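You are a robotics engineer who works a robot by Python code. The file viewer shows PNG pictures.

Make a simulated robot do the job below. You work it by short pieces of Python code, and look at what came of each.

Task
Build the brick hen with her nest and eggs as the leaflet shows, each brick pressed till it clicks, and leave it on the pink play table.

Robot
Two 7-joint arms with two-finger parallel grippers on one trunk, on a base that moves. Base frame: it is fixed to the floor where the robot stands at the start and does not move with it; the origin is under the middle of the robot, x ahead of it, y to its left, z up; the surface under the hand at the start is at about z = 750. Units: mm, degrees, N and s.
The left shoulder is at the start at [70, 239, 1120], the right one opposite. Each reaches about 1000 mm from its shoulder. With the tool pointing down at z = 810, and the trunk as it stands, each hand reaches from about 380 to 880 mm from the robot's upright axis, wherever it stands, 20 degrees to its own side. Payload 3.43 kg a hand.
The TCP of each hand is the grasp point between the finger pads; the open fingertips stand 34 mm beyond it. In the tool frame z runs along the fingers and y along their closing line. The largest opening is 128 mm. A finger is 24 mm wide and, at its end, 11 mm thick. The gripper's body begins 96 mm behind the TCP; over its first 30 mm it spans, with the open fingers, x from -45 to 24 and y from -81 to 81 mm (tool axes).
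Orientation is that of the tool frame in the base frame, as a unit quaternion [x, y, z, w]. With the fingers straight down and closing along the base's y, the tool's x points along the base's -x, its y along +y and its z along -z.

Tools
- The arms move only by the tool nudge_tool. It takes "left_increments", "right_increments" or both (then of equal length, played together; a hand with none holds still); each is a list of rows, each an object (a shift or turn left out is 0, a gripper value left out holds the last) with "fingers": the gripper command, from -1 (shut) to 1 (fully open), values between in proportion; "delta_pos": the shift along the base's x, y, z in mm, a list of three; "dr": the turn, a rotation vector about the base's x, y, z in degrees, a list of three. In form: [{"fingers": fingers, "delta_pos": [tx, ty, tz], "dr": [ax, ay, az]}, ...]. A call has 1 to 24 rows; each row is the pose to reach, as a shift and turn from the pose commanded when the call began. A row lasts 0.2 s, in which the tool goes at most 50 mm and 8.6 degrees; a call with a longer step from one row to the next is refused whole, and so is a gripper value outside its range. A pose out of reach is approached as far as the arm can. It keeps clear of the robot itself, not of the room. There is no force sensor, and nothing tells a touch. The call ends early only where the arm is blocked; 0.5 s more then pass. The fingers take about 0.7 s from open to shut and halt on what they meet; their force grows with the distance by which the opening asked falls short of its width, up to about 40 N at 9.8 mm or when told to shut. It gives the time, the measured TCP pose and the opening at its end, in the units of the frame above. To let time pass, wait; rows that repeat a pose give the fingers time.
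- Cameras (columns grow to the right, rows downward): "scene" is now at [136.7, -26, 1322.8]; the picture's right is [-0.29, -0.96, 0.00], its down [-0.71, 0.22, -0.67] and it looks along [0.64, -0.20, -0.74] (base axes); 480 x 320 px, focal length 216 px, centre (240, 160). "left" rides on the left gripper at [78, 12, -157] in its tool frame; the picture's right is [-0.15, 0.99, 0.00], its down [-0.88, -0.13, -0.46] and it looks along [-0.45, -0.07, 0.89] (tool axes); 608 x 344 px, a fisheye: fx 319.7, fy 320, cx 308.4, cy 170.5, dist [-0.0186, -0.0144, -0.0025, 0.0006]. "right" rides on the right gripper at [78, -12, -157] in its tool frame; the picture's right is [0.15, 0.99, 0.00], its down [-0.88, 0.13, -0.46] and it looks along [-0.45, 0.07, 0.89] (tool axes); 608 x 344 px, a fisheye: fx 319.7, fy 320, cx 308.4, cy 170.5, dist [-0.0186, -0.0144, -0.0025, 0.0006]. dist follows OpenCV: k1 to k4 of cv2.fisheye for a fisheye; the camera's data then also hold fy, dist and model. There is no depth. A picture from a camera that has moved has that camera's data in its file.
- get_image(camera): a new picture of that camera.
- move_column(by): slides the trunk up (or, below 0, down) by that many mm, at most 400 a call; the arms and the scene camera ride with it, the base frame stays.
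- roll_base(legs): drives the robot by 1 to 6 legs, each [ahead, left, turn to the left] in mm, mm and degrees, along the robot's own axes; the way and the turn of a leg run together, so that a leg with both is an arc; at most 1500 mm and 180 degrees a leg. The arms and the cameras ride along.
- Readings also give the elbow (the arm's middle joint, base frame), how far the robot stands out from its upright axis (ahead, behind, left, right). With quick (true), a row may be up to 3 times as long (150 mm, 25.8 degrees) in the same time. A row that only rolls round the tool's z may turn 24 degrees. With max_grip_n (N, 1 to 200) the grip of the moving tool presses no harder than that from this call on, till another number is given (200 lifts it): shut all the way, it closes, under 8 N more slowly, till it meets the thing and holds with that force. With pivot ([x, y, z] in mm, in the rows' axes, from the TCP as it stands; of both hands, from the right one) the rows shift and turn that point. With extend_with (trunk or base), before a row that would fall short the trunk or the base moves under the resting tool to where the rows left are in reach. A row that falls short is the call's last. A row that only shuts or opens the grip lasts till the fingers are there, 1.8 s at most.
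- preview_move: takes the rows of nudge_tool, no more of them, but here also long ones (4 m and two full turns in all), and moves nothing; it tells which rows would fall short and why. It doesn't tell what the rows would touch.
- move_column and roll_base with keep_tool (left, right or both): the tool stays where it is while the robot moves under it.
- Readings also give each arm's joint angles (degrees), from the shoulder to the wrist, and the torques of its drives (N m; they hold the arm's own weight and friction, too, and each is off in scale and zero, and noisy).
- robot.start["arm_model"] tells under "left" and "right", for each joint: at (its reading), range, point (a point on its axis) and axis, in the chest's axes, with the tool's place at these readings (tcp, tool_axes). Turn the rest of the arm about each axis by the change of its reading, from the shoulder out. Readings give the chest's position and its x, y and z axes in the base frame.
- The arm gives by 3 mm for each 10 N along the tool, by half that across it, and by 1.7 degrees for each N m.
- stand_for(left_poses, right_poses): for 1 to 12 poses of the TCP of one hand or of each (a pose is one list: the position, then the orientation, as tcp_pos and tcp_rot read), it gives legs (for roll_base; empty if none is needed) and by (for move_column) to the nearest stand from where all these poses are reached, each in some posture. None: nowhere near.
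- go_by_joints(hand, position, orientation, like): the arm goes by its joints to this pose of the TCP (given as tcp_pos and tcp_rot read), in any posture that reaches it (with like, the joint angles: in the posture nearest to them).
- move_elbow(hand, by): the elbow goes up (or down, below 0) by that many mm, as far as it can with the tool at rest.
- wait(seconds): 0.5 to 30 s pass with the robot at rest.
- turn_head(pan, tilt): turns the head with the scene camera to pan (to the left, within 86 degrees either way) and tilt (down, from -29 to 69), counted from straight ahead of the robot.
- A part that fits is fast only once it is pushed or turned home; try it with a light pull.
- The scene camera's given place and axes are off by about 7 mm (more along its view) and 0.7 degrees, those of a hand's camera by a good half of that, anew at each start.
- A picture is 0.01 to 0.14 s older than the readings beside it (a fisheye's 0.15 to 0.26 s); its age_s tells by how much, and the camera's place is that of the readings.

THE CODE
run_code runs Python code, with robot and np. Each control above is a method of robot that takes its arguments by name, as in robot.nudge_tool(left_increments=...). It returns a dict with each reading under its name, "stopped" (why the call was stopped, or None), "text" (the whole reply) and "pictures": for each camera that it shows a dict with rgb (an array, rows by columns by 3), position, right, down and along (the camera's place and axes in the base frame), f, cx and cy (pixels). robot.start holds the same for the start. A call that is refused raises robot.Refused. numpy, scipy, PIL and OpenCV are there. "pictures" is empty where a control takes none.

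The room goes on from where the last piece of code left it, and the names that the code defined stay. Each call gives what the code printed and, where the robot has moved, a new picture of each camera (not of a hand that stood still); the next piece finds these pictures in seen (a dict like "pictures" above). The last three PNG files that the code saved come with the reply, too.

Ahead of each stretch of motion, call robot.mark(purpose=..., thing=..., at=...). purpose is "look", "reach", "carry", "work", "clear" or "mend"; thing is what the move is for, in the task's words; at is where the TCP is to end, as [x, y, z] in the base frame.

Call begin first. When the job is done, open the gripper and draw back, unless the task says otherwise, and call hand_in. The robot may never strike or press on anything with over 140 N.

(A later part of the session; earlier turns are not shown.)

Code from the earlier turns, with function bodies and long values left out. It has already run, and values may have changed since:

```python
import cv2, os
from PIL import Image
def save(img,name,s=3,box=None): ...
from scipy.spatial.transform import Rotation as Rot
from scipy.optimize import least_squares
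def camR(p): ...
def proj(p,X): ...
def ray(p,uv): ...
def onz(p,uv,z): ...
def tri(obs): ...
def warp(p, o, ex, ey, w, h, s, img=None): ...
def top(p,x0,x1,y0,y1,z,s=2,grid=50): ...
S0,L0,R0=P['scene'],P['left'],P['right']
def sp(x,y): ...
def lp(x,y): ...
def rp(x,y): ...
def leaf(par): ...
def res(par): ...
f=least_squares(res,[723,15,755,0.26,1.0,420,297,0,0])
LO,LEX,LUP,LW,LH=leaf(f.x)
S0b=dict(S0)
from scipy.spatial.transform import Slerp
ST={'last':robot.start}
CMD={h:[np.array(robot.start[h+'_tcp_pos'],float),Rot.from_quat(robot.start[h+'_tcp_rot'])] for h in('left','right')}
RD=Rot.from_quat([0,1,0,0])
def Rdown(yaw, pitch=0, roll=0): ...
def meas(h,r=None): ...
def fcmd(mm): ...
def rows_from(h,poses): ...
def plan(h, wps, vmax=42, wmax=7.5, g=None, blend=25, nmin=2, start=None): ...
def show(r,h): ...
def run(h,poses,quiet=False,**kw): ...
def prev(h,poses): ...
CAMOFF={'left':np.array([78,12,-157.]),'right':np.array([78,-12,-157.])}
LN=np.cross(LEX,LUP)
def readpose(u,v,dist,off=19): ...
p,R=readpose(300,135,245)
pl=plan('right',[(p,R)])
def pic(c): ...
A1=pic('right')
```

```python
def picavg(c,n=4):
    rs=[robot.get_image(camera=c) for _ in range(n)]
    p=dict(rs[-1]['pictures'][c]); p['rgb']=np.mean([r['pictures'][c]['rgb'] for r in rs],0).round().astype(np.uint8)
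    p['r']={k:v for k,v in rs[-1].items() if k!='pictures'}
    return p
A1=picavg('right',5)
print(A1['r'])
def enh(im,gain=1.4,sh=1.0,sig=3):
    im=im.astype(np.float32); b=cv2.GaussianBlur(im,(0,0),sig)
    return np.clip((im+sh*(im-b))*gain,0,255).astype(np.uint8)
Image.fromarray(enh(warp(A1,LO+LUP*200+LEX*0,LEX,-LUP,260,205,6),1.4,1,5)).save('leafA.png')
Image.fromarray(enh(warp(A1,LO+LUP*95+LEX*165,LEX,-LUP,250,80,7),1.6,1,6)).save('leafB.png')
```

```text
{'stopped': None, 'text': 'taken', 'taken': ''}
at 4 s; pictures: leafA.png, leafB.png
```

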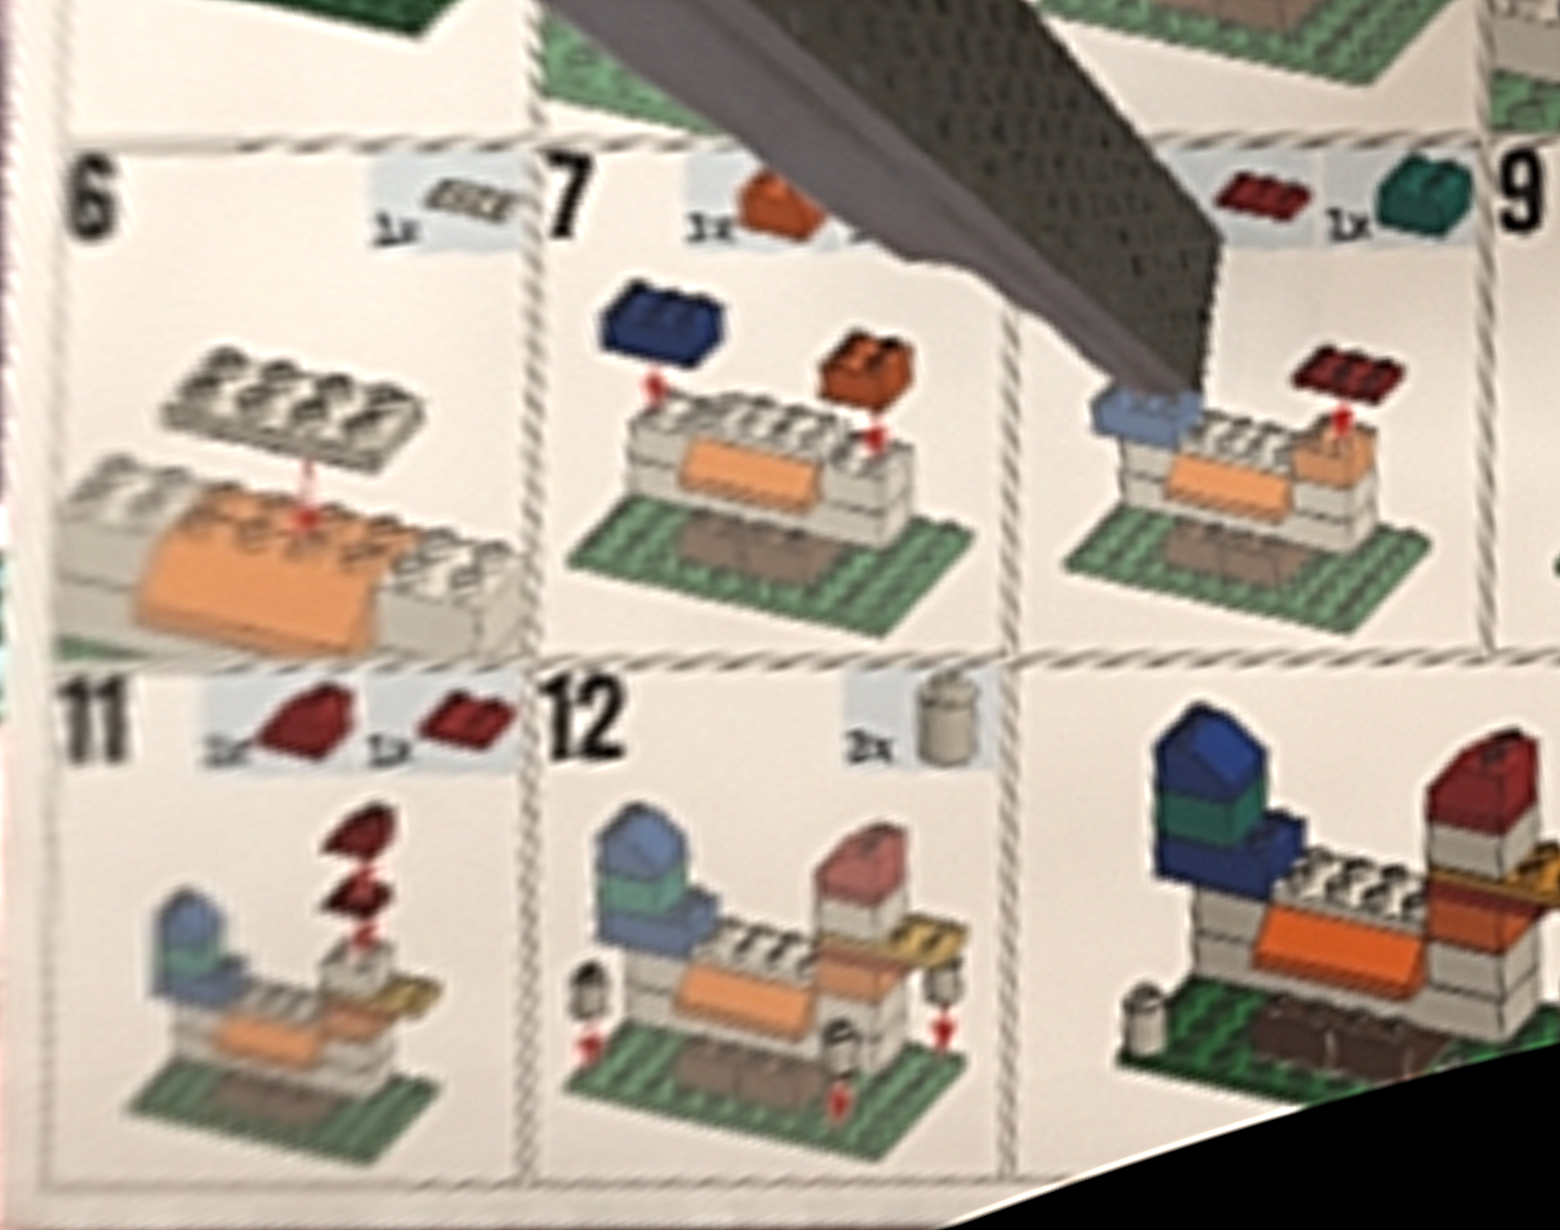

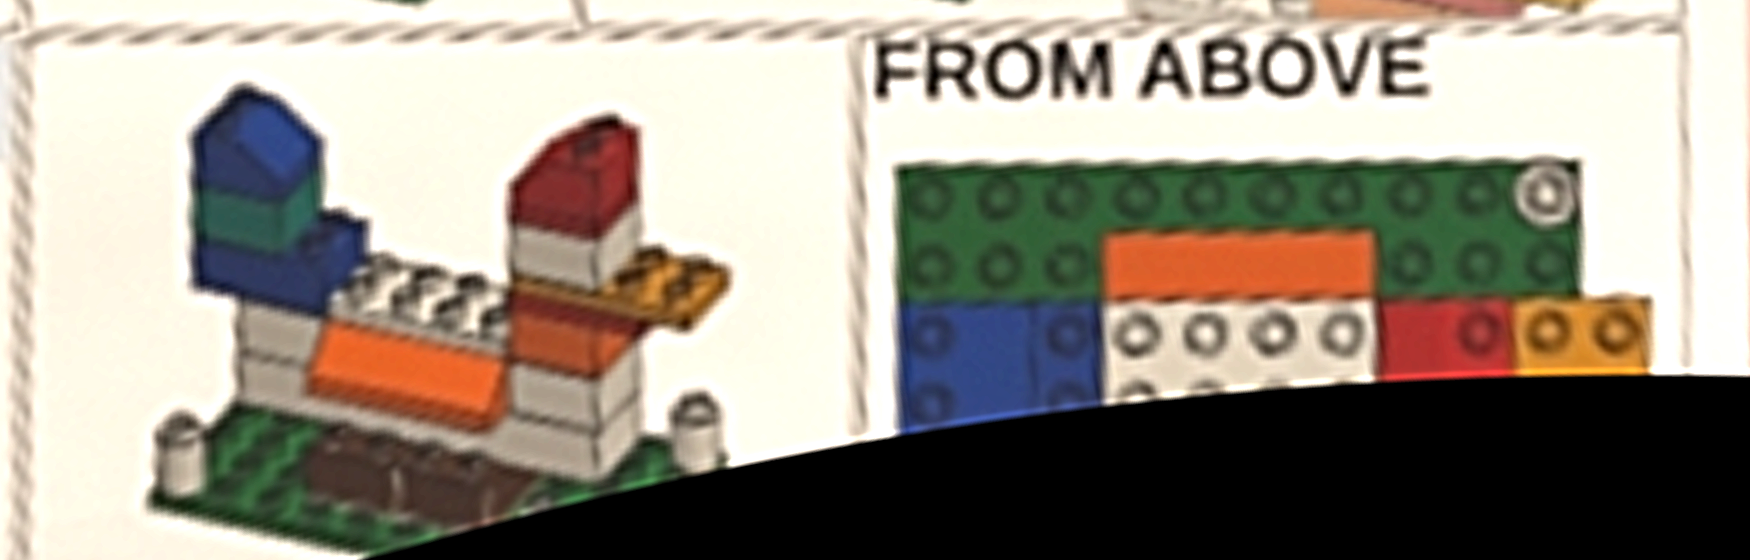

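```python
import time
AM=robot.start['arm_model']
def fk(h,q):
    m=AM[h]; R=np.eye(3); t=np.zeros(3); pts=[]
    for i in range(7):
        a=np.array(m['axis'][i]);a/=np.linalg.norm(a);c=np.array(m['point'][i])
        pts.append(R@c+t)
        Ri=Rot.from_rotvec(a*np.radians(q[i]-m['at'][i])).as_matrix()
        t=t+R@(c-Ri@c); R=R@Ri
    return R@np.array(m['tcp'])+t, R@np.array(m['tool_axes']).T, np.array(pts)
def ik(h,p,R,stand,q0=None,z=1119.1):
    Rc=Rot.from_euler('z',stand[2],degrees=True).as_matrix(); c=np.array([stand[0]+4,stand[1],z])
    pl=Rc.T@(np.array(p)-c); Rl=Rc.T@R.as_matrix()
    q0=np.array(AM[h]['at'] if q0 is None else q0); rg=np.array(AM[h]['range'])
    def f(q):
        P_,R_,_=fk(h,q); return np.r_[P_-pl,Rot.from_matrix(R_@Rl.T).as_rotvec(degrees=True)*3,(q-q0)[:6]*0.01]
    s=least_squares(f,np.clip(q0,rg[:,0]+3,rg[:,1]-3),bounds=(rg[:,0]+2,rg[:,1]-2))
    return s.x,np.linalg.norm(s.fun[:6]),fk(h,s.x)[2]@Rc.T+c
r=ST['last'];print(r['text'])
print(A1['position'],A1['right'],A1['down'],A1['along'])
pw=[(950,70,12),(950,140,12),(850,175,100),(730,230,110),(510,155,-15),(560,10,15),(590,-148,60),(600,-220,20),(710,-265,70),(660,-420,12),(600,-420,102)]
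for stand in [(130,-20,0),(230,-250,12),(200,-250,0)]:
    print(stand)
    for x,y,yaw in pw:
        q,e,pts=ik('left',(x,y,790),Rdown(yaw),stand); print('  ',(x,y,yaw),q.round(0),round(e,1),pts[3].round(0))
```

```text
clock: 3.4
left_tcp_pos: [599.8, 167.8, 1001.2]
left_tcp_rot: [0.001, 1.0, 0.001, -0.002]
left_opening: 127.9
left_joint angles: [90.6, 33.5, -71.6, 100.5, -86.1, 108.3, -112.4]
left_joint torques: [26.4, -1.06, 9.33, 1.93, -0.25, 0.08, -0.06]
left_elbow: [445.1, 450.9, 1133.2]
right_tcp_pos: [807.8, -258.2, 933.7]
right_tcp_rot: [-0.125, 0.926, 0.05, 0.354]
right_opening: 127.7
right_joint angles: [82.1, 44.5, -78.2, 91.0, -118.1, 60.3, -145.1]
right_joint torques: [24.77, 2.18, 8.33, 2.07, -0.45, -0.09, -0.21]
right_elbow: [398.2, -517.2, 1082.5]
right joints allow a turn about the tool's z of: [360.0, -30.0]
trunk travel left (down, up): [-600.0, 340.0]
robot x, y, heading: [0.3, -1.8, -0.1]
stands out: [860.0, 299.0, 529.0, 598.0]
chest position: [5.2, 0.0, 1116.5]
chest axes: [[1.0, 0.0, -0.0047], [0.0, 1.0, 0.0004], [0.0047, -0.0004, 1.0]]
head pan, tilt: [-17.1, 47.5]
[ 656.2 -312.5 1000. ] [-0.37  0.92 -0.09] [0.31 0.22 0.93] [ 0.88  0.31 -0.36]
(130, -20, 0)
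   (950, 70, 12) [  82.   -7.  -84.   10.  -98.   83. -151.] 2.1 [ 617.  137. 1067.]
   (950, 140, 12) [  81.    5.  -82.   26. -100.   85. -148.] 0.0 [ 625.  226. 1059.]
   (850, 175, 100) [  76.   27.  -80.   72. -103.   90.  -36.] 0.0 [ 586.  386. 1033.]
   (730, 230, 110) [  72.   44.  -79.  102. -103.   91.  -13.] 0.0 [ 518.  493. 1026.]
   (510, 155, -15) [  68.   44.  -84.  141. -107.   97. -100.] 0.0 [509. 492. 997.]
   (560, 10, 15) [  71.   21.  -86.  123. -106.   97.  -65.] 0.0 [590. 345. 992.]
   (590, -148, 60) [  74.    0.  -88.  100. -105.   95.  -21.] 0.0 [ 612.  189. 1005.]
   (600, -220, 20) [  75.   -9.  -88.   87. -105.   93.  -64.] 0.0 [ 603.  118. 1015.]
   (710, -265, 70) [  78.  -19.  -87.   55. -103.   89.  -36.] 0.0 [ 585.   49. 1039.]
   (660, -420, 12) [  76.  -21.  -90.   64. -105.   69.  -83.] 75.1 [ 577.   36. 1029.]
   (600, -420, 102) [  75.  -21.  -90.   71. -107.   72.   14.] 70.8 [ 574.   36. 1019.]
(230, -250, 12)
   (950, 70, 12) [  79.   17.  -81.   54. -102.   88. -144.] 0.0 [ 630.  179. 1043.]
   (950, 140, 12) [  79.   21.  -80.   50. -102.   88. -152.] 0.0 [ 618.  203. 1046.]
   (850, 175, 100) [  75.   38.  -79.   79. -102.   90.  -52.] 0.0 [ 538.  304. 1034.]
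   (730, 230, 110) [  71.   56.  -78.  101. -101.   89.  -38.] 0.0 [ 428.  381. 1041.]
   (510, 155, -15) [  63.   73.  -80.  142. -106.   87. -138.] 2.1 [ 302.  420. 1055.]
   (560, 10, 15) [  67.   46.  -83.  141. -107.   96.  -83.] 0.0 [ 482.  338. 1000.]
   (590, -148, 60) [  70.   19.  -88.  131. -107.   99.  -21.] 0.0 [609. 187. 982.]
   (600, -220, 20) [  71.    8.  -89.  124. -106.   99.  -58.] 0.0 [639. 113. 985.]
   (710, -265, 70) [  74.    2.  -87.  101. -105.   95.  -24.] 0.0 [ 656.   68. 1004.]
   (660, -420, 12) [  74.  -18.  -91.   89. -105.   94.  -73.] 0.0 [ 656.  -82. 1013.]
   (600, -420, 102) [  73.  -19.  -93.   98. -105.   95.   26.] 0.0 [ 653.  -87. 1005.]
(200, -250, 0)
   (950, 70, 12) [  77.   33.  -79.   62. -101.   88. -140.] 0.0 [ 637.  198. 1042.]
   (950, 140, 12) [  77.   37.  -78.   58. -101.   88. -148.] 0.0 [ 623.  223. 1045.]
   (850, 175, 100) [  73.   53.  -77.   84. -100.   88.  -50.] 0.0 [ 542.  314. 1044.]
   (730, 230, 110) [ 70.  71. -80. 104. -98.  84. -37.] 0.0 [ 432.  385. 1068.]
   (510, 155, -15) [  42.   88.  -62.  142. -104.   79. -140.] 9.9 [ 311.  417. 1096.]
   (560, 10, 15) [  38.   51.  -46.  142. -107.  113.  -89.] 10.0 [465. 307. 905.]
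   (590, -148, 60) [  69.   31.  -85.  135. -107.   98.  -18.] 0.0 [628. 186. 988.]
   (600, -220, 20) [  71.   21.  -87.  128. -106.   98.  -54.] 0.0 [660. 111. 987.]
   (710, -265, 70) [  74.   15.  -85.  106. -105.   95.  -21.] 0.0 [ 675.   71. 1004.]
   (660, -420, 12) [  75.   -5.  -88.   94. -105.   94.  -70.] 0.0 [ 678.  -83. 1010.]
   (600, -420, 102) [  74.   -7.  -90.  102. -105.   96.   30.] 0.0 [ 674.  -91. 1002.]
at 4 s; pictures: none, as the robot has not moved
```

```python
r=robot.wait(seconds=0.5); ST['last']=r; show(r,'right'); show(r,'left')
pw=[(960,70,50,790),(950,140,50,790),(850,190,100,790),(730,230,110,800),(510,155,75,800),(560,10,15,790),(590,-148,60,800),(600,-220,20,800),(620,-420,12,900),(735,-395,12,930),(680,-420,102,830),(740,-440,102,800)]
for stand in [(240,-300,5),(240,-330,10),(230,-320,0)]:
    print(stand)
    for x,y,yaw,z in pw:
        q,e,pts=ik('left',(x,y,z),Rdown(yaw),stand); print('  ',(x,y,yaw),q.round(0),round(e,1),pts[3].round(0))
Bc=np.array([680,-405,752.])
def obs_pose(az,el,dist,off,up=False):
    d=np.array([np.cos(np.radians(az))*np.cos(np.radians(el)),np.sin(np.radians(az))*np.cos(np.radians(el)),-np.sin(np.radians(el))])
    cam=Bc+[0,0,65]-d*dist
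    R=Rdown(az,90-el-off) if not up else Rdown(az+180,-(90-el+off))
    return cam-R.apply(CAMOFF['right']),R,cam
for az,up in [(102,False),(80,False),(60,False),(102,True),(80,True)]:
    p,R,cam=obs_pose(az,22,330,12,up)
    q,e,pts=ik('right',p,R,(240,-320,5)); print(az,up,p,cam,q.round(0),round(e,1),pts[3].round(0),pts[5].round(0))
```

```text
right t 4.4 pos [ 807.8 -258.3  933.8] err [-3.91  2.45  1.6 ] rot err [0.19 0.18 0.07] open 127.7 stopped None
left t 4.4 pos [ 599.8  167.7 1001.2] err [-0.2  0.1  0. ] rot err [ 0.11 -0.   -0.  ] open 127.9 stopped None
(240, -300, 5)
   (960, 70, 50) [  77.   32.  -79.   62. -102.   89. -106.] 0.0 [ 640.  179. 1041.]
   (950, 140, 50) [  77.   37.  -78.   60. -101.   88. -113.] 0.0 [ 619.  208. 1044.]
   (850, 190, 100) [  73.   54.  -77.   83. -100.   88.  -57.] 0.0 [ 528.  293. 1044.]
   (730, 230, 110) [ 71.  71. -79. 103. -97.  85. -43.] 0.0 [ 417.  352. 1071.]
   (510, 155, 75) [  69.   92.  -88.  142. -104.   78.  -59.] 3.6 [ 266.  374. 1114.]
   (560, 10, 15) [  33.   54.  -41.  142. -106.  113.  -98.] 16.8 [427. 291. 906.]
   (590, -148, 60) [  69.   34.  -85.  141. -106.   99.  -20.] 0.0 [620. 186. 990.]
   (600, -220, 20) [  71.   22.  -87.  135. -105.  100.  -54.] 0.0 [663. 109. 987.]
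   (620, -420, 12) [ 83.  -7. -82. 111. -93. 101. -56.] 0.0 [ 713. -101. 1074.]
   (735, -395, 12) [ 86.  -2. -79.  96. -92. 102. -75.] 0.0 [ 717.  -64. 1100.]
   (680, -420, 102) [  77.   -5.  -86.  102. -101.   97.   22.] 0.0 [ 707.  -85. 1030.]
   (740, -440, 102) [  76.   -7.  -87.   88. -104.   94.   11.] 0.0 [ 703. -104. 1021.]
(240, -330, 10)
   (960, 70, 50) [  78.   25.  -80.   53. -101.   88. -113.] 0.0 [ 629.  137. 1045.]
   (950, 140, 50) [  78.   29.  -79.   49. -101.   87. -121.] 0.0 [ 613.  162. 1048.]
   (850, 190, 100) [  74.   47.  -77.   75. -100.   88.  -63.] 0.0 [ 519.  257. 1042.]
   (730, 230, 110) [ 72.  64. -78.  96. -98.  87. -49.] 0.0 [ 405.  320. 1059.]
   (510, 155, 75) [  72.   88.  -88.  137. -103.   80.  -64.] 0.0 [ 240.  347. 1104.]
   (560, 10, 15) [  65.   62.  -81.  142. -107.   91.  -96.] 0.7 [ 410.  313. 1029.]
   (590, -148, 60) [  70.   34.  -84.  139. -105.   99.  -27.] 0.0 [577. 187. 993.]
   (600, -220, 20) [  71.   22.  -86.  134. -105.   99.  -60.] 0.0 [626. 114. 989.]
   (620, -420, 12) [ 83.  -7. -82. 112. -93. 101. -60.] 0.0 [ 694.  -96. 1074.]
   (735, -395, 12) [ 86.  -4. -79.  96. -92. 101. -79.] 0.0 [ 695.  -66. 1100.]
   (680, -420, 102) [  77.   -6.  -86.  102. -101.   97.   19.] 0.0 [ 687.  -84. 1030.]
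   (740, -440, 102) [  76.   -9.  -88.   88. -104.   94.    8.] 0.0 [ 684. -107. 1021.]
(230, -320, 0)
   (960, 70, 50) [  76.   40.  -78.   64. -101.   88. -107.] 0.0 [ 638.  173. 1043.]
   (950, 140, 50) [  76.   45.  -77.   61. -100.   87. -114.] 0.0 [ 618.  199. 1047.]
   (850, 190, 100) [ 72.  61. -77.  83. -98.  86. -59.] 0.0 [ 525.  280. 1054.]
   (730, 230, 110) [ 72.  78. -82. 102. -95.  82. -46.] 0.0 [ 412.  334. 1088.]
   (510, 155, 75) [  76.  101.  -96.  141. -104.   75.  -63.] 0.0 [ 247.  347. 1129.]
   (560, 10, 15) [  19.   58.  -24.  142. -105.  113. -103.] 19.0 [404. 278. 906.]
   (590, -148, 60) [  52.   39.  -63.  142. -106.  113.  -26.] 7.5 [587. 165. 914.]
   (600, -220, 20) [  70.   30.  -85.  139. -105.   99.  -54.] 0.0 [663. 109. 990.]
   (620, -420, 12) [ 82.   1. -81. 116. -93. 101. -54.] 0.0 [ 725. -105. 1071.]
   (735, -395, 12) [ 86.   6. -78. 101. -92. 102. -74.] 0.0 [ 728.  -64. 1096.]
   (680, -420, 102) [  77.    3.  -85.  107. -101.   98.   24.] 0.0 [ 719.  -86. 1027.]
   (740, -440, 102) [  76.    1.  -86.   94. -104.   95.   13.] 0.0 [ 716. -103. 1017.]
102 False [ 695.75 -536.8   917.49] [ 743.61 -704.28  940.62] [  31.   35.    5.  137.  -77.  113. -170.] 125.3 [ 558. -782.  838.] [ 664. -660. 1135.]
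80 False [ 645.23 -533.1   917.49] [ 626.87 -706.32  940.62] [  23.   34.   15.  142.  -78.  113. -170.] 76.3 [ 517. -780.  808.] [ 624. -685. 1114.]
60 False [ 603.51 -513.48  917.49] [ 527.01 -669.98  940.62] [  17.   30.   21.  142.  -78.  113. -170.] 79.0 [ 485. -762.  779.] [ 613. -702. 1086.]
102 True [ 726.02 -563.8   836.54] [ 743.61 -704.28  940.62] [  49.   71.  -76.   97.  -18.   67. -110.] 0.0 [ 500. -932. 1015.] [ 774. -791.  878.]
80 True [ 663.18 -569.48  836.54] [ 626.87 -706.32  940.62] [  55.   86.  -98.  119.    5.   40. -134.] 0.0 [ 415. -971. 1081.] [ 623. -798.  878.]
at 4 s; pictures: scene
```

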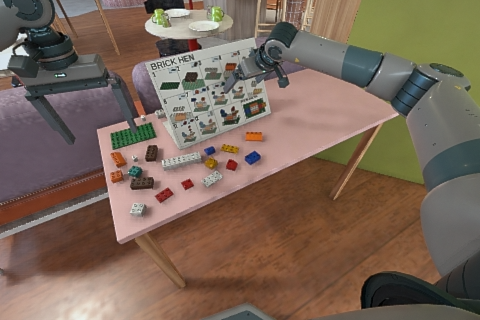

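```python
STAND=(255,-308,10)
pw=[(960,70,50,790),(950,140,50,790),(850,190,100,790),(730,230,110,800),(510,155,75,800),(560,10,15,790),(560,-70,15,790),(590,-148,60,800),(600,-220,20,800),(620,-420,12,900),(735,-395,12,930),(680,-420,102,830),(740,-440,102,800)]
for x,y,yaw,z in pw:
    q,e,pts=ik('left',(x,y,z),Rdown(yaw),STAND,z=1199); print('  ',(x,y,yaw),q.round(0),round(e,1),pts[3].round(0))
for az in (102,92):
    po,Ro,cam=obs_pose(az,24,330,12,True)
    qo,e,pts=ik('right',po,Ro,STAND,z=1199); print(az,po,cam,qo.round(0),round(e,1),pts[3].round(0),pts[5].round(0))
qn=np.array(ST['last']['right_joint angles'])
print('fk now',fk('right',qn)[0]+ST['last']['chest position'])
for s in np.linspace(0,1,11):
    P_,R_,pts=fk('right',qn+(qo-qn)*s); c=np.array([4,0,1199.])
    tip=P_+c+R_@np.array([0,0,34])
    print(round(s,1),(P_+c).round(0),'tool z',R_[:,2],'x',R_[:,0],'leaflet dist',round((tip-LO)@LN),'elbow',(pts[3]+c).round(0))
```

```text
(960, 70, 50) [  72.   24.  -81.   54. -104.   82. -110.] 0.0 [ 637.  152. 1082.]
   (950, 140, 50) [  72.   29.  -80.   51. -103.   81. -118.] 0.0 [ 619.  180. 1085.]
   (850, 190, 100) [  68.   46.  -79.   76. -104.   81.  -60.] 0.0 [ 527.  273. 1084.]
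   (730, 230, 110) [  65.   63.  -81.   97. -103.   78.  -45.] 0.0 [ 418.  338. 1110.]
   (510, 155, 75) [  62.   83.  -94.  137. -117.   71.  -57.] 0.0 [ 278.  368. 1159.]
   (560, 10, 15) [  58.   59.  -89.  140. -121.   86.  -93.] 0.0 [ 432.  320. 1067.]
   (560, -70, 15) [  58.   45.  -91.  141. -122.   92.  -79.] 0.0 [ 507.  264. 1029.]
   (590, -148, 60) [  62.   31.  -92.  136. -118.   95.  -27.] 0.0 [ 581.  190. 1020.]
   (600, -220, 20) [  64.   20.  -94.  130. -117.   96.  -60.] 0.0 [ 627.  116. 1015.]
   (620, -420, 12) [  75.  -10.  -89.  110. -102.   98.  -59.] 0.0 [ 697.  -93. 1097.]
   (735, -395, 12) [  80.   -6.  -84.   96. -100.   97.  -78.] 0.0 [ 705.  -60. 1127.]
   (680, -420, 102) [  70.   -8.  -92.   98. -109.   93.   18.] 0.0 [ 687.  -82. 1058.]
   (740, -440, 102) [  69.  -11.  -93.   83. -110.   89.    7.] 0.0 [ 682. -107. 1052.]
102 [ 725.86 -563.04  842.29] [ 742.68 -699.88  951.22] [  45.   75.  -85.   94.  -13.   65. -125.] 0.0 [ 538. -912. 1100.] [ 774. -789.  891.]
92 [ 697.72 -568.6   842.29] [ 690.52 -706.29  951.22] [  47.   81.  -94.  103.   -2.   54. -135.] 0.0 [ 507. -931. 1131.] [ 706. -799.  891.]
fk now [ 806.78 -256.51  942.01]
0.0 [ 806. -257. 1025.] tool z [ 0.65  0.18 -0.74] x [-0.71 -0.2  -0.67] leaflet dist 88 elbow [ 395. -516. 1164.]
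0.1 [ 756. -266.  958.] tool z [ 0.49  0.27 -0.83] x [-0.85 -0.09 -0.52] leaflet dist 102 elbow [ 374. -536. 1146.]
0.2 [ 701. -273.  905.] tool z [ 0.32  0.36 -0.88] x [-0.94  0.01 -0.34] leaflet dist 128 elbow [ 351. -555. 1131.]
0.3 [ 643. -278.  865.] tool z [ 0.16  0.46 -0.87] x [-0.99  0.11 -0.12] leaflet dist 162 elbow [ 326. -573. 1120.]
0.4 [ 587. -281.  839.] tool z [ 0.03  0.57 -0.82] x [-0.97  0.2   0.1 ] leaflet dist 202 elbow [ 300. -590. 1111.]
0.5 [ 535. -284.  825.] tool z [-0.07  0.67 -0.74] x [-0.91  0.27  0.33] leaflet dist 242 elbow [ 273. -605. 1106.]
0.6 [ 490. -287.  820.] tool z [-0.12  0.77 -0.63] x [-0.78  0.32  0.54] leaflet dist 281 elbow [ 246. -618. 1104.]
0.7 [ 453. -293.  823.] tool z [-0.12  0.85 -0.51] x [-0.61  0.34  0.71] leaflet dist 316 elbow [ 218. -630. 1106.]
0.8 [ 425. -301.  829.] tool z [-0.08  0.92 -0.39] x [-0.41  0.33  0.85] leaflet dist 345 elbow [ 191. -641. 1111.]
0.9 [ 404. -314.  836.] tool z [ 0.01  0.96 -0.29] x [-0.19  0.28  0.94] leaflet dist 368 elbow [ 165. -650. 1119.]
1.0 [ 391. -333.  842.] tool z [ 0.14  0.97 -0.21] x [0.03 0.21 0.98] leaflet dist 384 elbow [ 140. -657. 1131.]
at 4 s; pictures: none, as the robot has not moved
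```

```python
robot.mark(purpose='reach',thing='green baseplate',at=[820,215,960])
r=robot.move_column(by=80); ST['last']=r
print(r['text'])
for h in CMD: CMD[h]=list(meas(h,r))
c=np.array(r['chest position'])
qn=np.array(r['right_joint angles'])
po,Ro,cam=obs_pose(95,24,330,12,True); qo,e,pts=ik('right',po,Ro,STAND,z=1199)
N=22
def ease(s): return 0.5*s+0.5*(0.5-0.5*np.cos(np.pi*s))
P0_,R0_,_=fk('right',qn); off=CMD['right'][0]-P0_; offR=CMD['right'][1]*Rot.from_matrix(R0_).inv()
pr=[]
for k in range(1,N+1):
    s=ease(k/N); P_,R_,_=fk('right',qn+(qo-qn)*s)
    pr.append((P_+off*(1-s)+np.array([4,0,1199.])*s+[0,0,55*np.sin(np.pi*s)],Rot.from_rotvec(offR.as_rotvec()*(1-s))*Rot.from_matrix(R_),None))
print('max step',max(np.linalg.norm(pr[i+1][0]-pr[i][0]) for i in range(N-1)),max(np.degrees((pr[i+1][1]*pr[i][1].inv()).magnitude()) for i in range(N-1)))
pl=plan('left',[((820,215,965),Rdown(30,12))],vmax=20,wmax=3)
pl=pl+[pl[-1]]*(N-len(pl))
print(robot.preview_move(left_increments=rows_from('left',pl),right_increments=rows_from('right',pr))['text'])
```

```text
clock: 6.1
left_tcp_pos: [601.2, 167.4, 1079.6]
left_tcp_rot: [0.001, 1.0, 0.0, -0.002]
left_opening: 127.9
left_joint angles: [90.1, 33.6, -71.5, 100.7, -86.5, 108.2, -112.3]
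left_joint torques: [26.6, -0.41, 8.83, 2.13, -0.19, 0.16, -0.08]
left_elbow: [444.3, 450.1, 1211.1]
right_tcp_pos: [810.1, -259.7, 1014.0]
right_tcp_rot: [-0.125, 0.926, 0.05, 0.353]
right_opening: 127.7
right_joint angles: [82.1, 44.6, -78.6, 90.9, -118.2, 59.9, -145.0]
right_joint torques: [25.96, 1.57, 9.04, 2.32, -0.48, -0.08, -0.08]
right_elbow: [393.7, -517.2, 1161.6]
trunk travel left (down, up): [-680.0, 260.0]
robot x, y, heading: [0.3, -1.8, -0.1]
stands out: [861.0, 299.0, 530.0, 598.0]
chest position: [6.5, -0.5, 1200.3]
chest axes: [[1.0, 0.0, -0.005], [0.0, 1.0, 0.0004], [0.005, -0.0004, 1.0]]
head pan, tilt: [-17.1, 47.5]
max step 32.589870356096185 8.713034191418389
every row is in reach
at 6 s; pictures: scene, right, left
```

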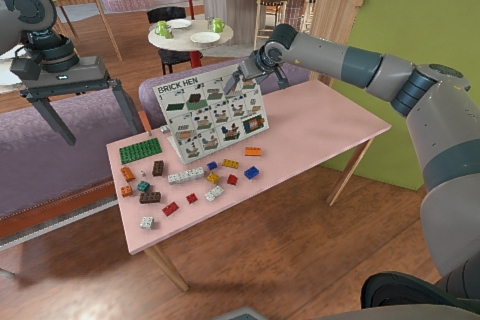

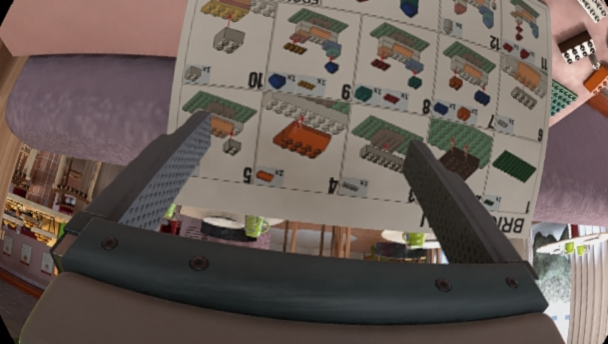

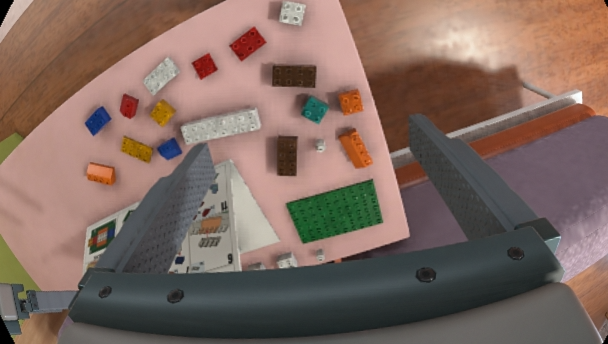

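```python
A2=picavg('right',5); L1=picavg('left',5); S1=picavg('scene',3)
Image.fromarray(enh(warp(A2,LO+LUP*(LH-10),LEX,-LUP,LW,215,4.4),1.5,1,4)).save('leafA.png')
Image.fromarray(enh(warp(A2,LO+LUP*(LH-20),LEX,-LUP,250,115,7),1.7,1,6)).save('leafB.png')
Image.fromarray(top(L1,700,1050,-150,330,755,3)).save('t_l.png')
```

```text
at 6 s; pictures: leafA.png, leafB.png, t_l.png
```

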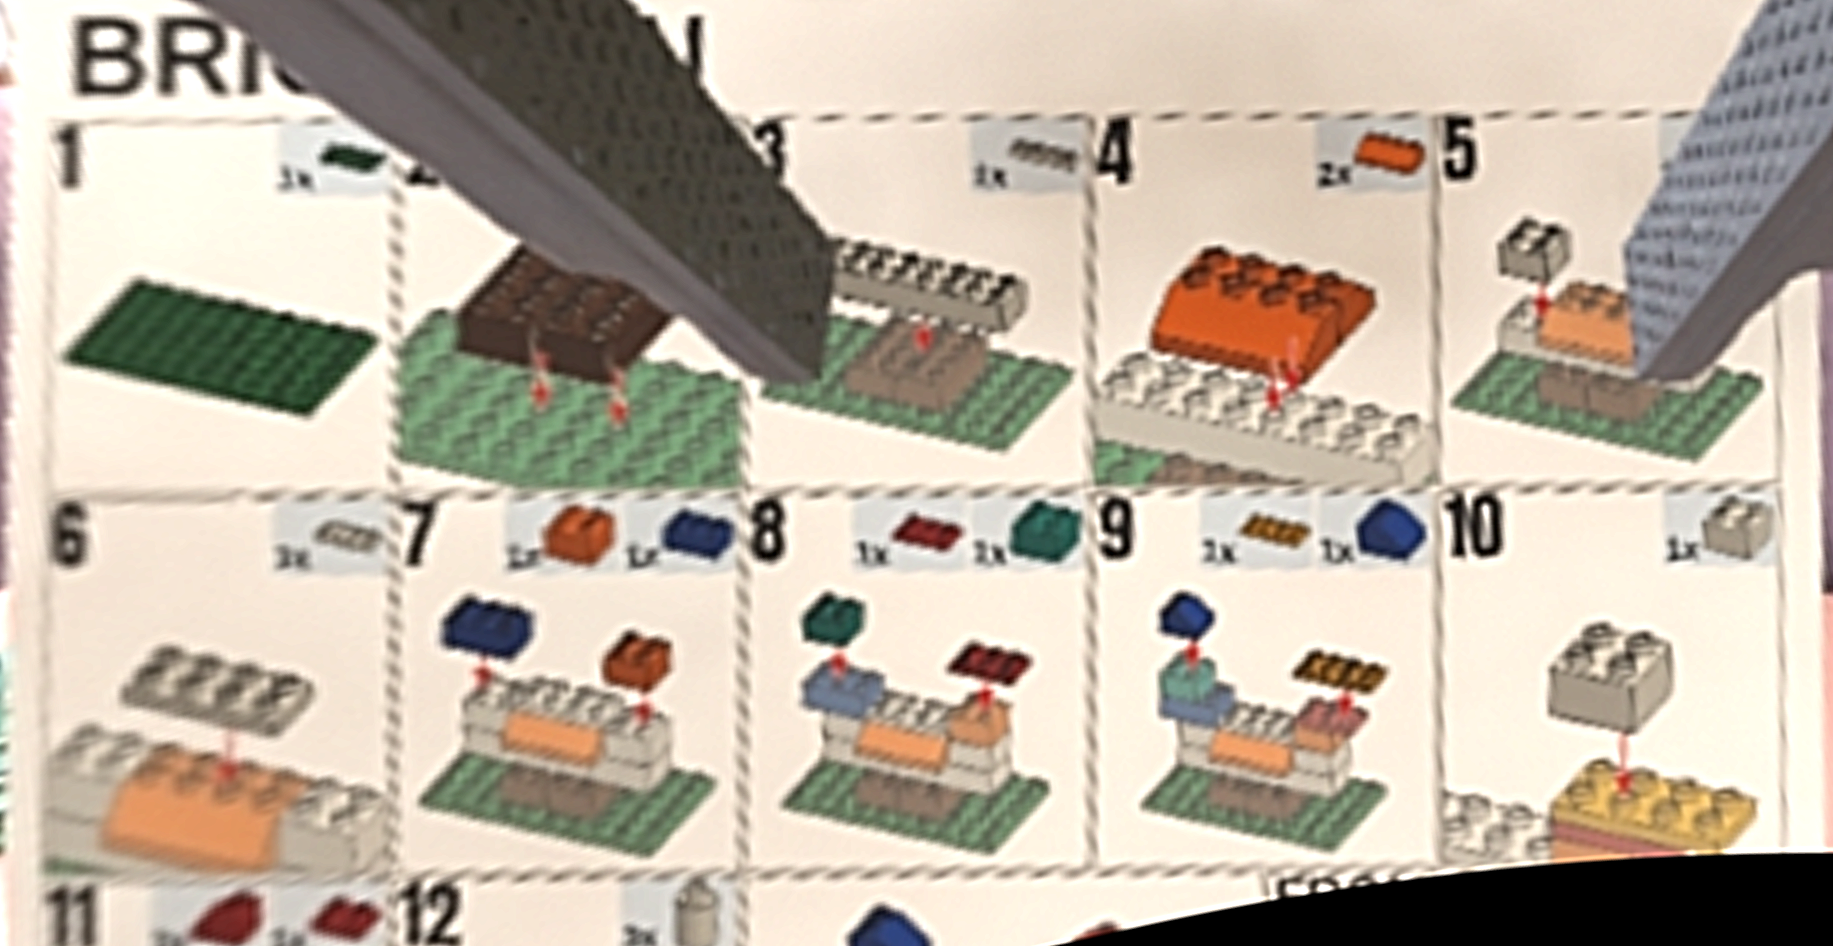

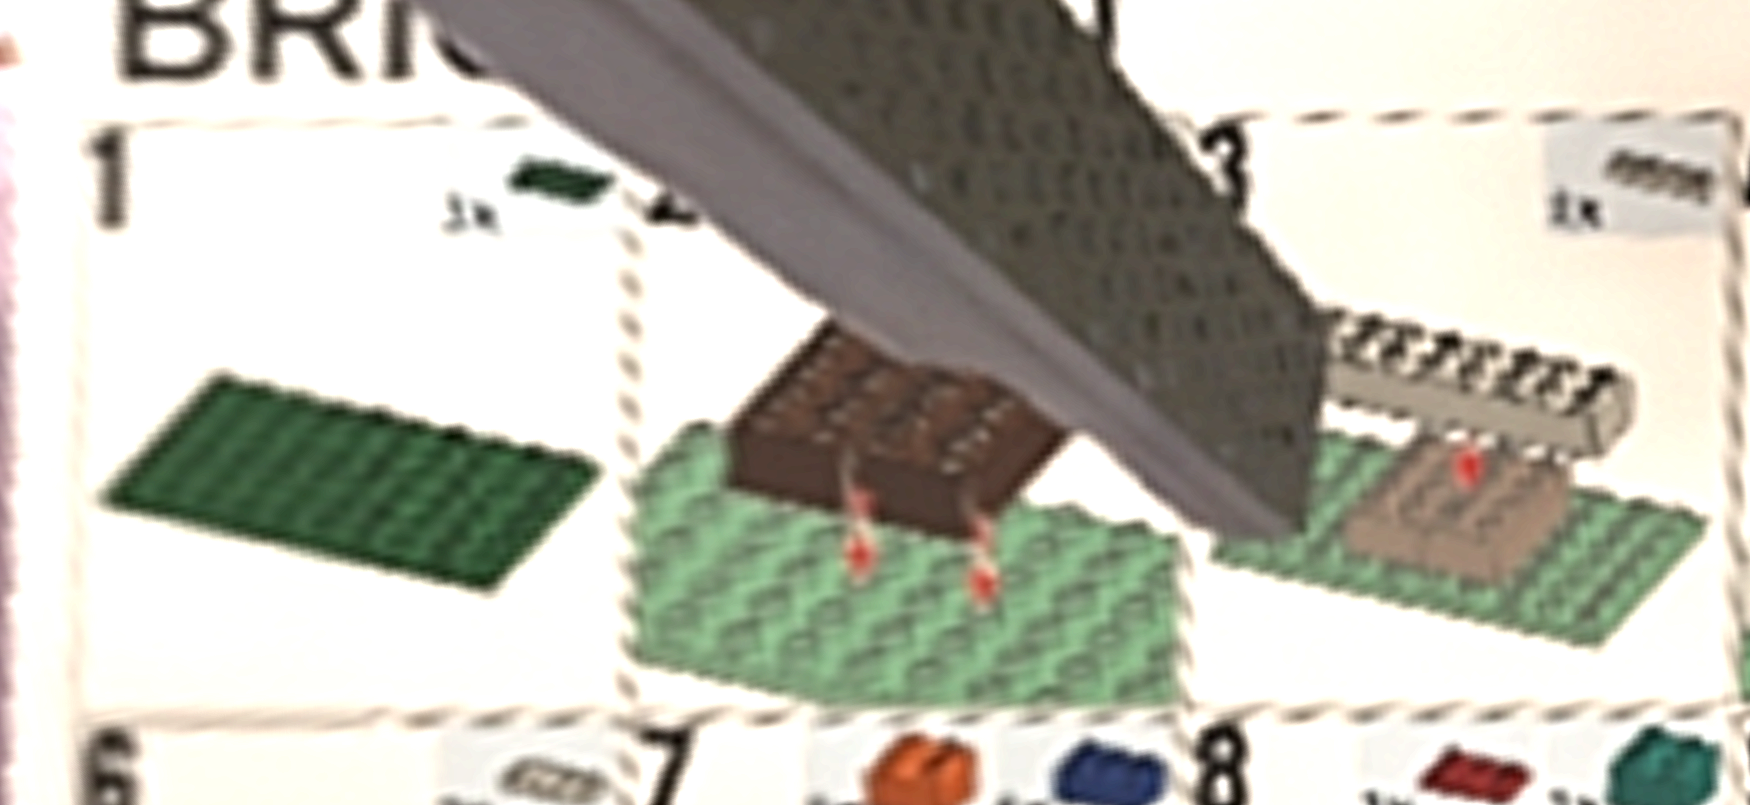

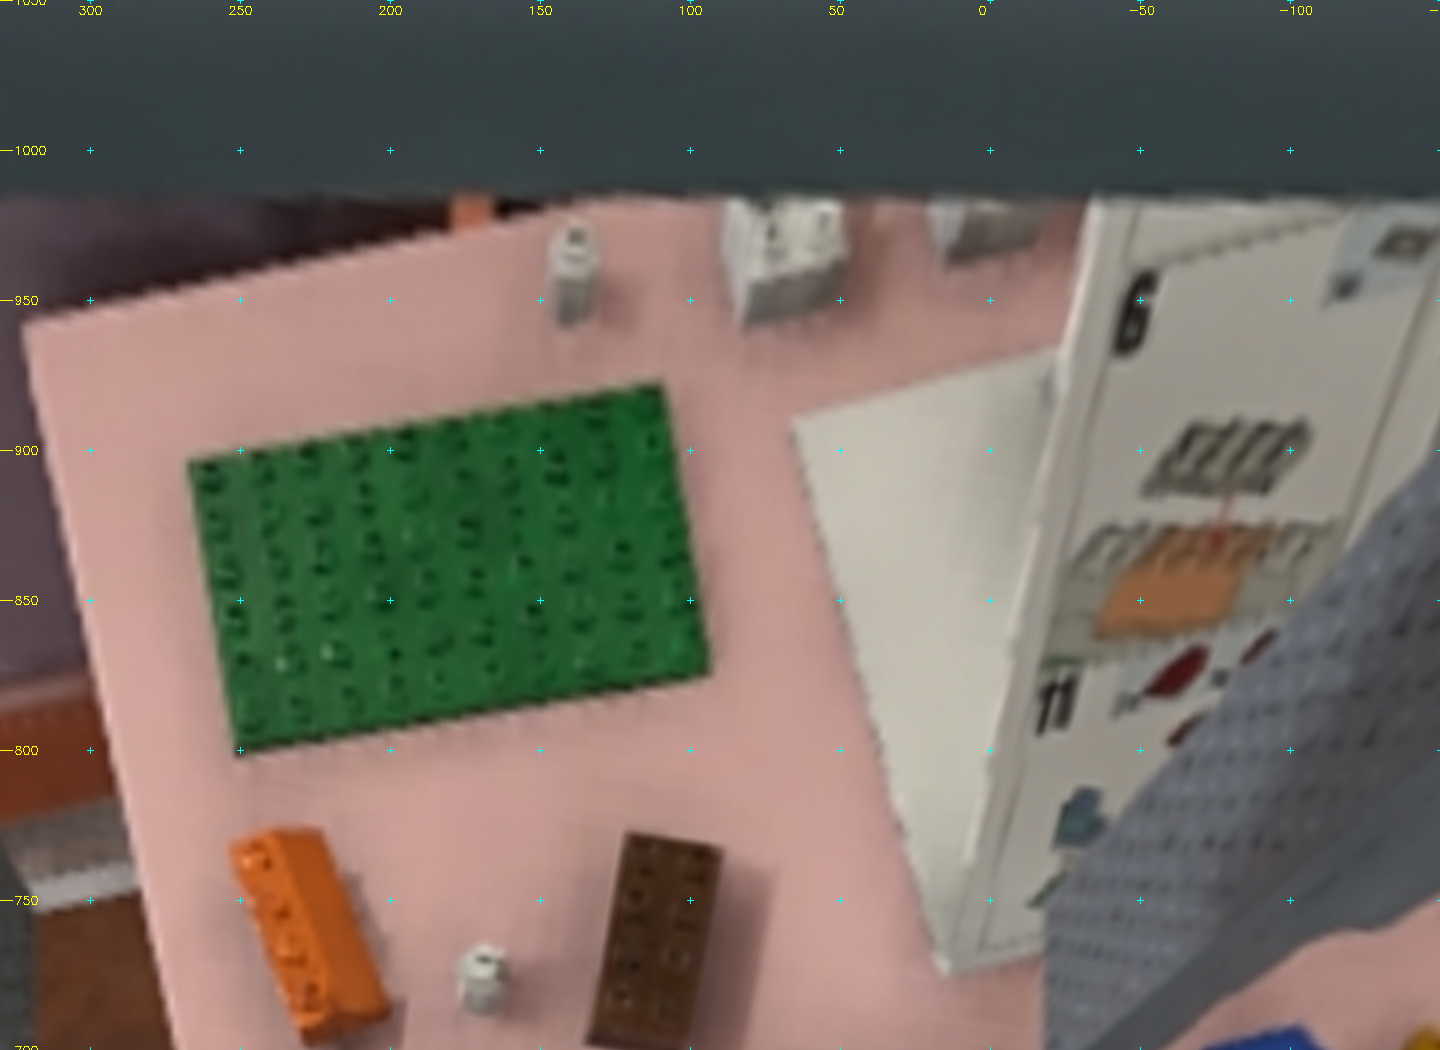

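```python
N=24; pr=[]
for k in range(1,N+1):
    s=ease(k/N); P_,R_,_=fk('right',qn+(qo-qn)*s)
    pr.append((P_+off*(1-s)+np.array([4,0,1199.])*s+[0,0,55*np.sin(np.pi*s)],Rot.from_rotvec(offR.as_rotvec()*(1-s))*Rot.from_matrix(R_),None))
pl=plan('left',[((820,215,965),Rdown(30,12))],vmax=20,wmax=3)
pl=pl+[pl[-1]]*(N-len(pl))
robot.mark(purpose='reach',thing='green baseplate',at=[820,215,965])
r=robot.nudge_tool(left_increments=rows_from('left',pl),right_increments=rows_from('right',pr)); ST['last']=r
CMD['left']=[pl[-1][0],pl[-1][1]];CMD['right']=[pr[-1][0],pr[-1][1]]
print(r['text']);show(r,'left');show(r,'right')
r=robot.wait(seconds=0.5);ST['last']=r;show(r,'left');show(r,'right')
L2=picavg('left',4);L2['tcp']=meas('left')
Image.fromarray(top(L2,700,1100,-250,330,755,2.5)).save('t_l.png')
```

```text
clock: 11.8
left_tcp_pos: [819.6, 213.5, 965.5]
left_tcp_rot: [-0.256, 0.961, 0.027, 0.103]
left_opening: 127.9
left_joint angles: [88.4, 21.3, -85.9, 57.9, -104.4, 87.0, -113.5]
left_joint torques: [32.91, 0.34, 7.58, 2.73, -0.4, 0.09, -0.03]
left_elbow: [480.6, 366.7, 1188.0]
right_tcp_pos: [398.8, -332.3, 842.4]
right_tcp_rot: [0.572, 0.527, 0.463, -0.425]
right_opening: 127.7
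right_joint angles: [34.0, 79.9, -76.9, 101.9, -9.4, 56.6, -128.7]
right_joint torques: [8.8, 17.15, 6.02, 3.18, 0.65, 1.14, -0.16]
right_elbow: [135.4, -656.2, 1113.7]
left joints allow a turn about the tool's z of: [60.0, -290.0]
right joints allow a turn about the tool's z of: [310.0, -50.0]
trunk travel left (down, up): [-680.0, 260.0]
robot x, y, heading: [0.3, -1.8, -0.1]
stands out: [872.0, 299.0, 439.0, 727.0]
chest position: [3.2, -1.3, 1197.3]
chest axes: [[1.0, 0.0, -0.0038], [0.0, 1.0, 0.0014], [0.0038, -0.0014, 1.0]]
head pan, tilt: [-17.1, 47.5]
left t 11.8 pos [819.6 213.5 965.5] err [-0.4 -1.5  0.5] rot err [ 0.07 -0.22 -0.17] open 127.9 stopped None
right t 11.8 pos [ 398.8 -332.3  842.4] err [-0.61  0.87  0.11] rot err [-0.13 -0.09  0.23] open 127.7 stopped None
left t 12.3 pos [819.2 213.6 965.8] err [-0.8 -1.4  0.8] rot err [ 0.07 -0.22 -0.17] open 127.9 stopped None
right t 12.3 pos [ 398.9 -332.4  842.4] err [-0.51  0.77  0.11] rot err [-0.24 -0.1   0.11] open 127.7 stopped None
at 12 s; pictures: scene, right, left, t_l.png
```

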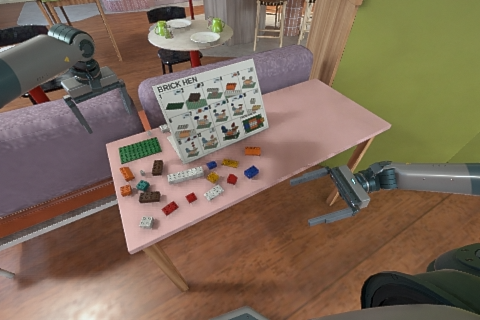

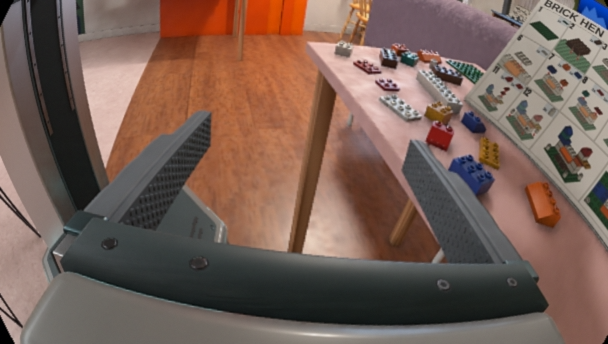

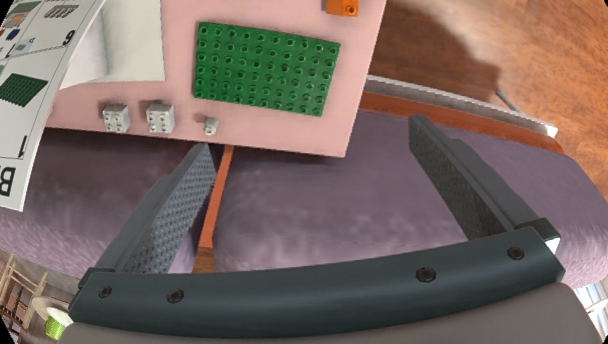

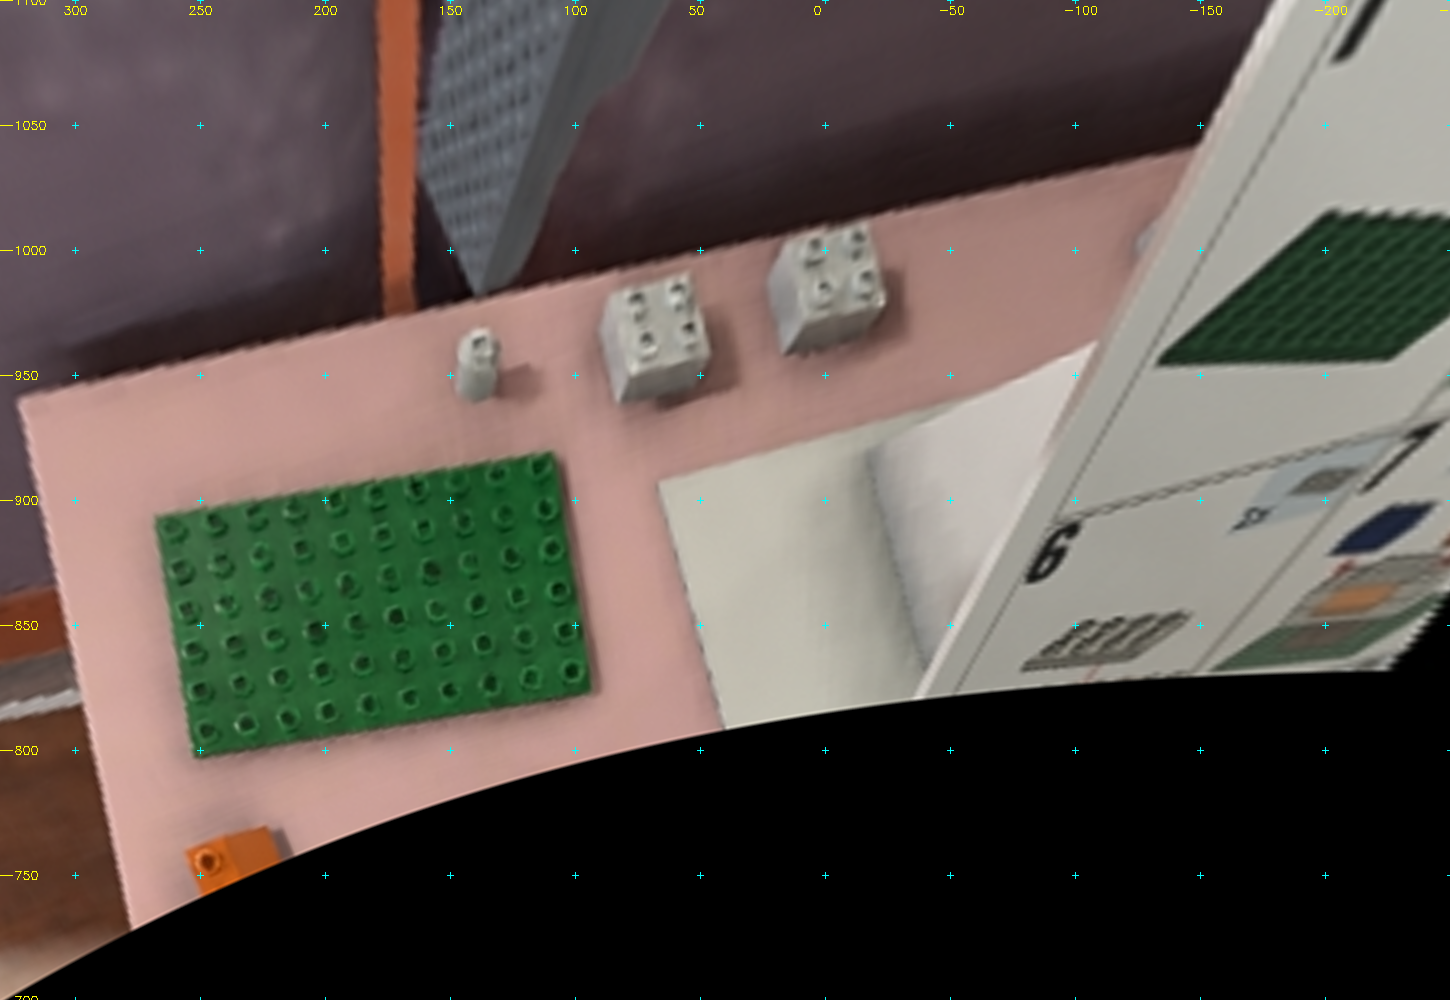

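```python
R1=picavg('right',3);R1['tcp']=meas('right')
robot.mark(purpose='reach',thing='green baseplate',at=[820,215,965])
r=robot.roll_base(legs=[[80,-240,0],[170,-80,10]],keep_tool='left'); ST['last']=r
print(r['text']);show(r,'left')
for h in CMD: CMD[h]=list(meas(h,r))
```

```text
clock: 21.9
left_tcp_pos: [824.9, 203.6, 966.0]
left_tcp_rot: [-0.251, 0.962, 0.027, 0.104]
left_opening: 127.9
left_joint angles: [85.4, 59.2, -84.2, 100.5, -102.9, 86.1, -119.0]
left_joint torques: [21.67, 0.68, 9.5, 2.32, -0.4, 0.02, -0.09]
left_elbow: [474.4, 329.1, 1186.9]
right_tcp_pos: [707.6, -568.6, 841.8]
right_tcp_rot: [0.527, 0.573, 0.426, -0.461]
right_opening: 127.7
right_joint angles: [33.7, 79.3, -77.0, 101.0, -9.4, 56.8, -129.3]
right_joint torques: [8.24, 16.76, 5.61, 3.24, 0.77, 1.16, -0.11]
right_elbow: [504.8, -929.1, 1114.6]
trunk travel left (down, up): [-684.0, 256.0]
robot x, y, heading: [260.8, -309.1, 9.7]
stands out: [686.0, 299.0, 666.0, 725.0]
chest position: [262.8, -308.0, 1202.8]
chest axes: [[0.9859, 0.1673, -0.0036], [-0.1673, 0.9859, 0.0007], [0.0037, 0.0, 1.0]]
head pan, tilt: [-17.1, 47.5]
left t 21.9 pos [824.9 203.6 966. ] err [  4.9 -11.4   1. ] rot err [ 0.15 -0.3  -0.75] open 127.9 stopped None
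at 22 s; pictures: scene, right, left
```

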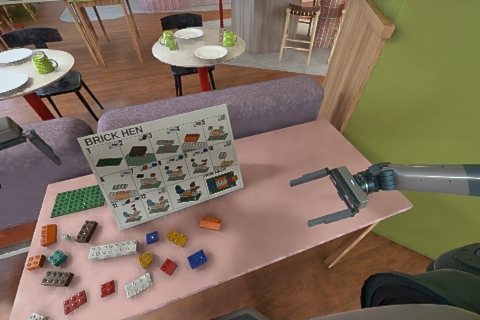

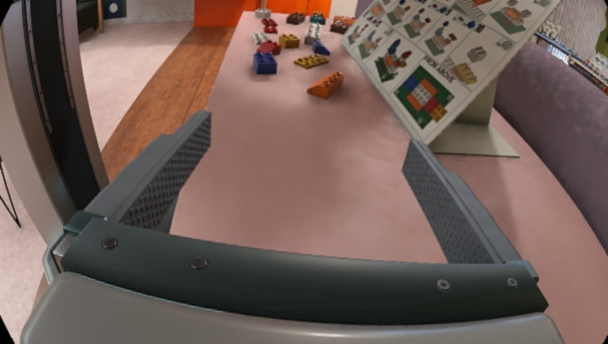

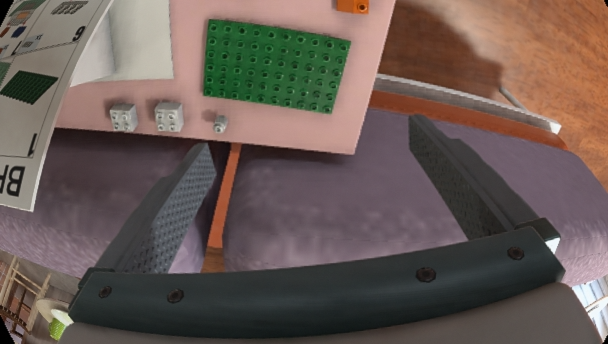

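```python
S2=picavg('scene',4); L3=picavg('left',4); L3['tcp']=meas('left'); R2=picavg('right',4); R2['tcp']=meas('right')
save(S2['rgb'],'s1.png',8,(280,140,440,240))
save(enh(R1['rgb'],1.3,0.5,1),'r1.png',6,(330,30,580,240))
save(enh(L3['rgb'],1.3,0.5,1),'l1.png',6,(100,0,380,190))
for nm,p_,h in(('L2',L2,'left'),('L3',L3,'left'),('R1',R1,'right'),('R2',R2,'right')):
    t,R=p_['tcp']; print(nm,R.inv().apply(p_['position']-t),(R.inv().as_matrix()@camR(p_)).T.ravel().round(4).tolist())
```

```text
L2 [  77.31   13.09 -158.37] [-0.1461, 0.9893, -0.0015, -0.8799, -0.1306, -0.4569, -0.4522, -0.0654, 0.8895]
L3 [  77.46   11.71 -157.9 ] [-0.1448, 0.9895, -0.0004, -0.8814, -0.1292, -0.4544, -0.4496, -0.0654, 0.8908]
R1 [  77.63  -11.81 -157.45] [0.1465, 0.9892, 0.0, -0.8812, 0.1305, -0.4543, -0.4494, 0.0665, 0.8909]
R2 [  77.02  -10.43 -156.37] [0.1474, 0.9891, 0.0031, -0.88, 0.1326, -0.4561, -0.4515, 0.0645, 0.8899]
at 22 s; pictures: s1.png, r1.png, l1.png
```

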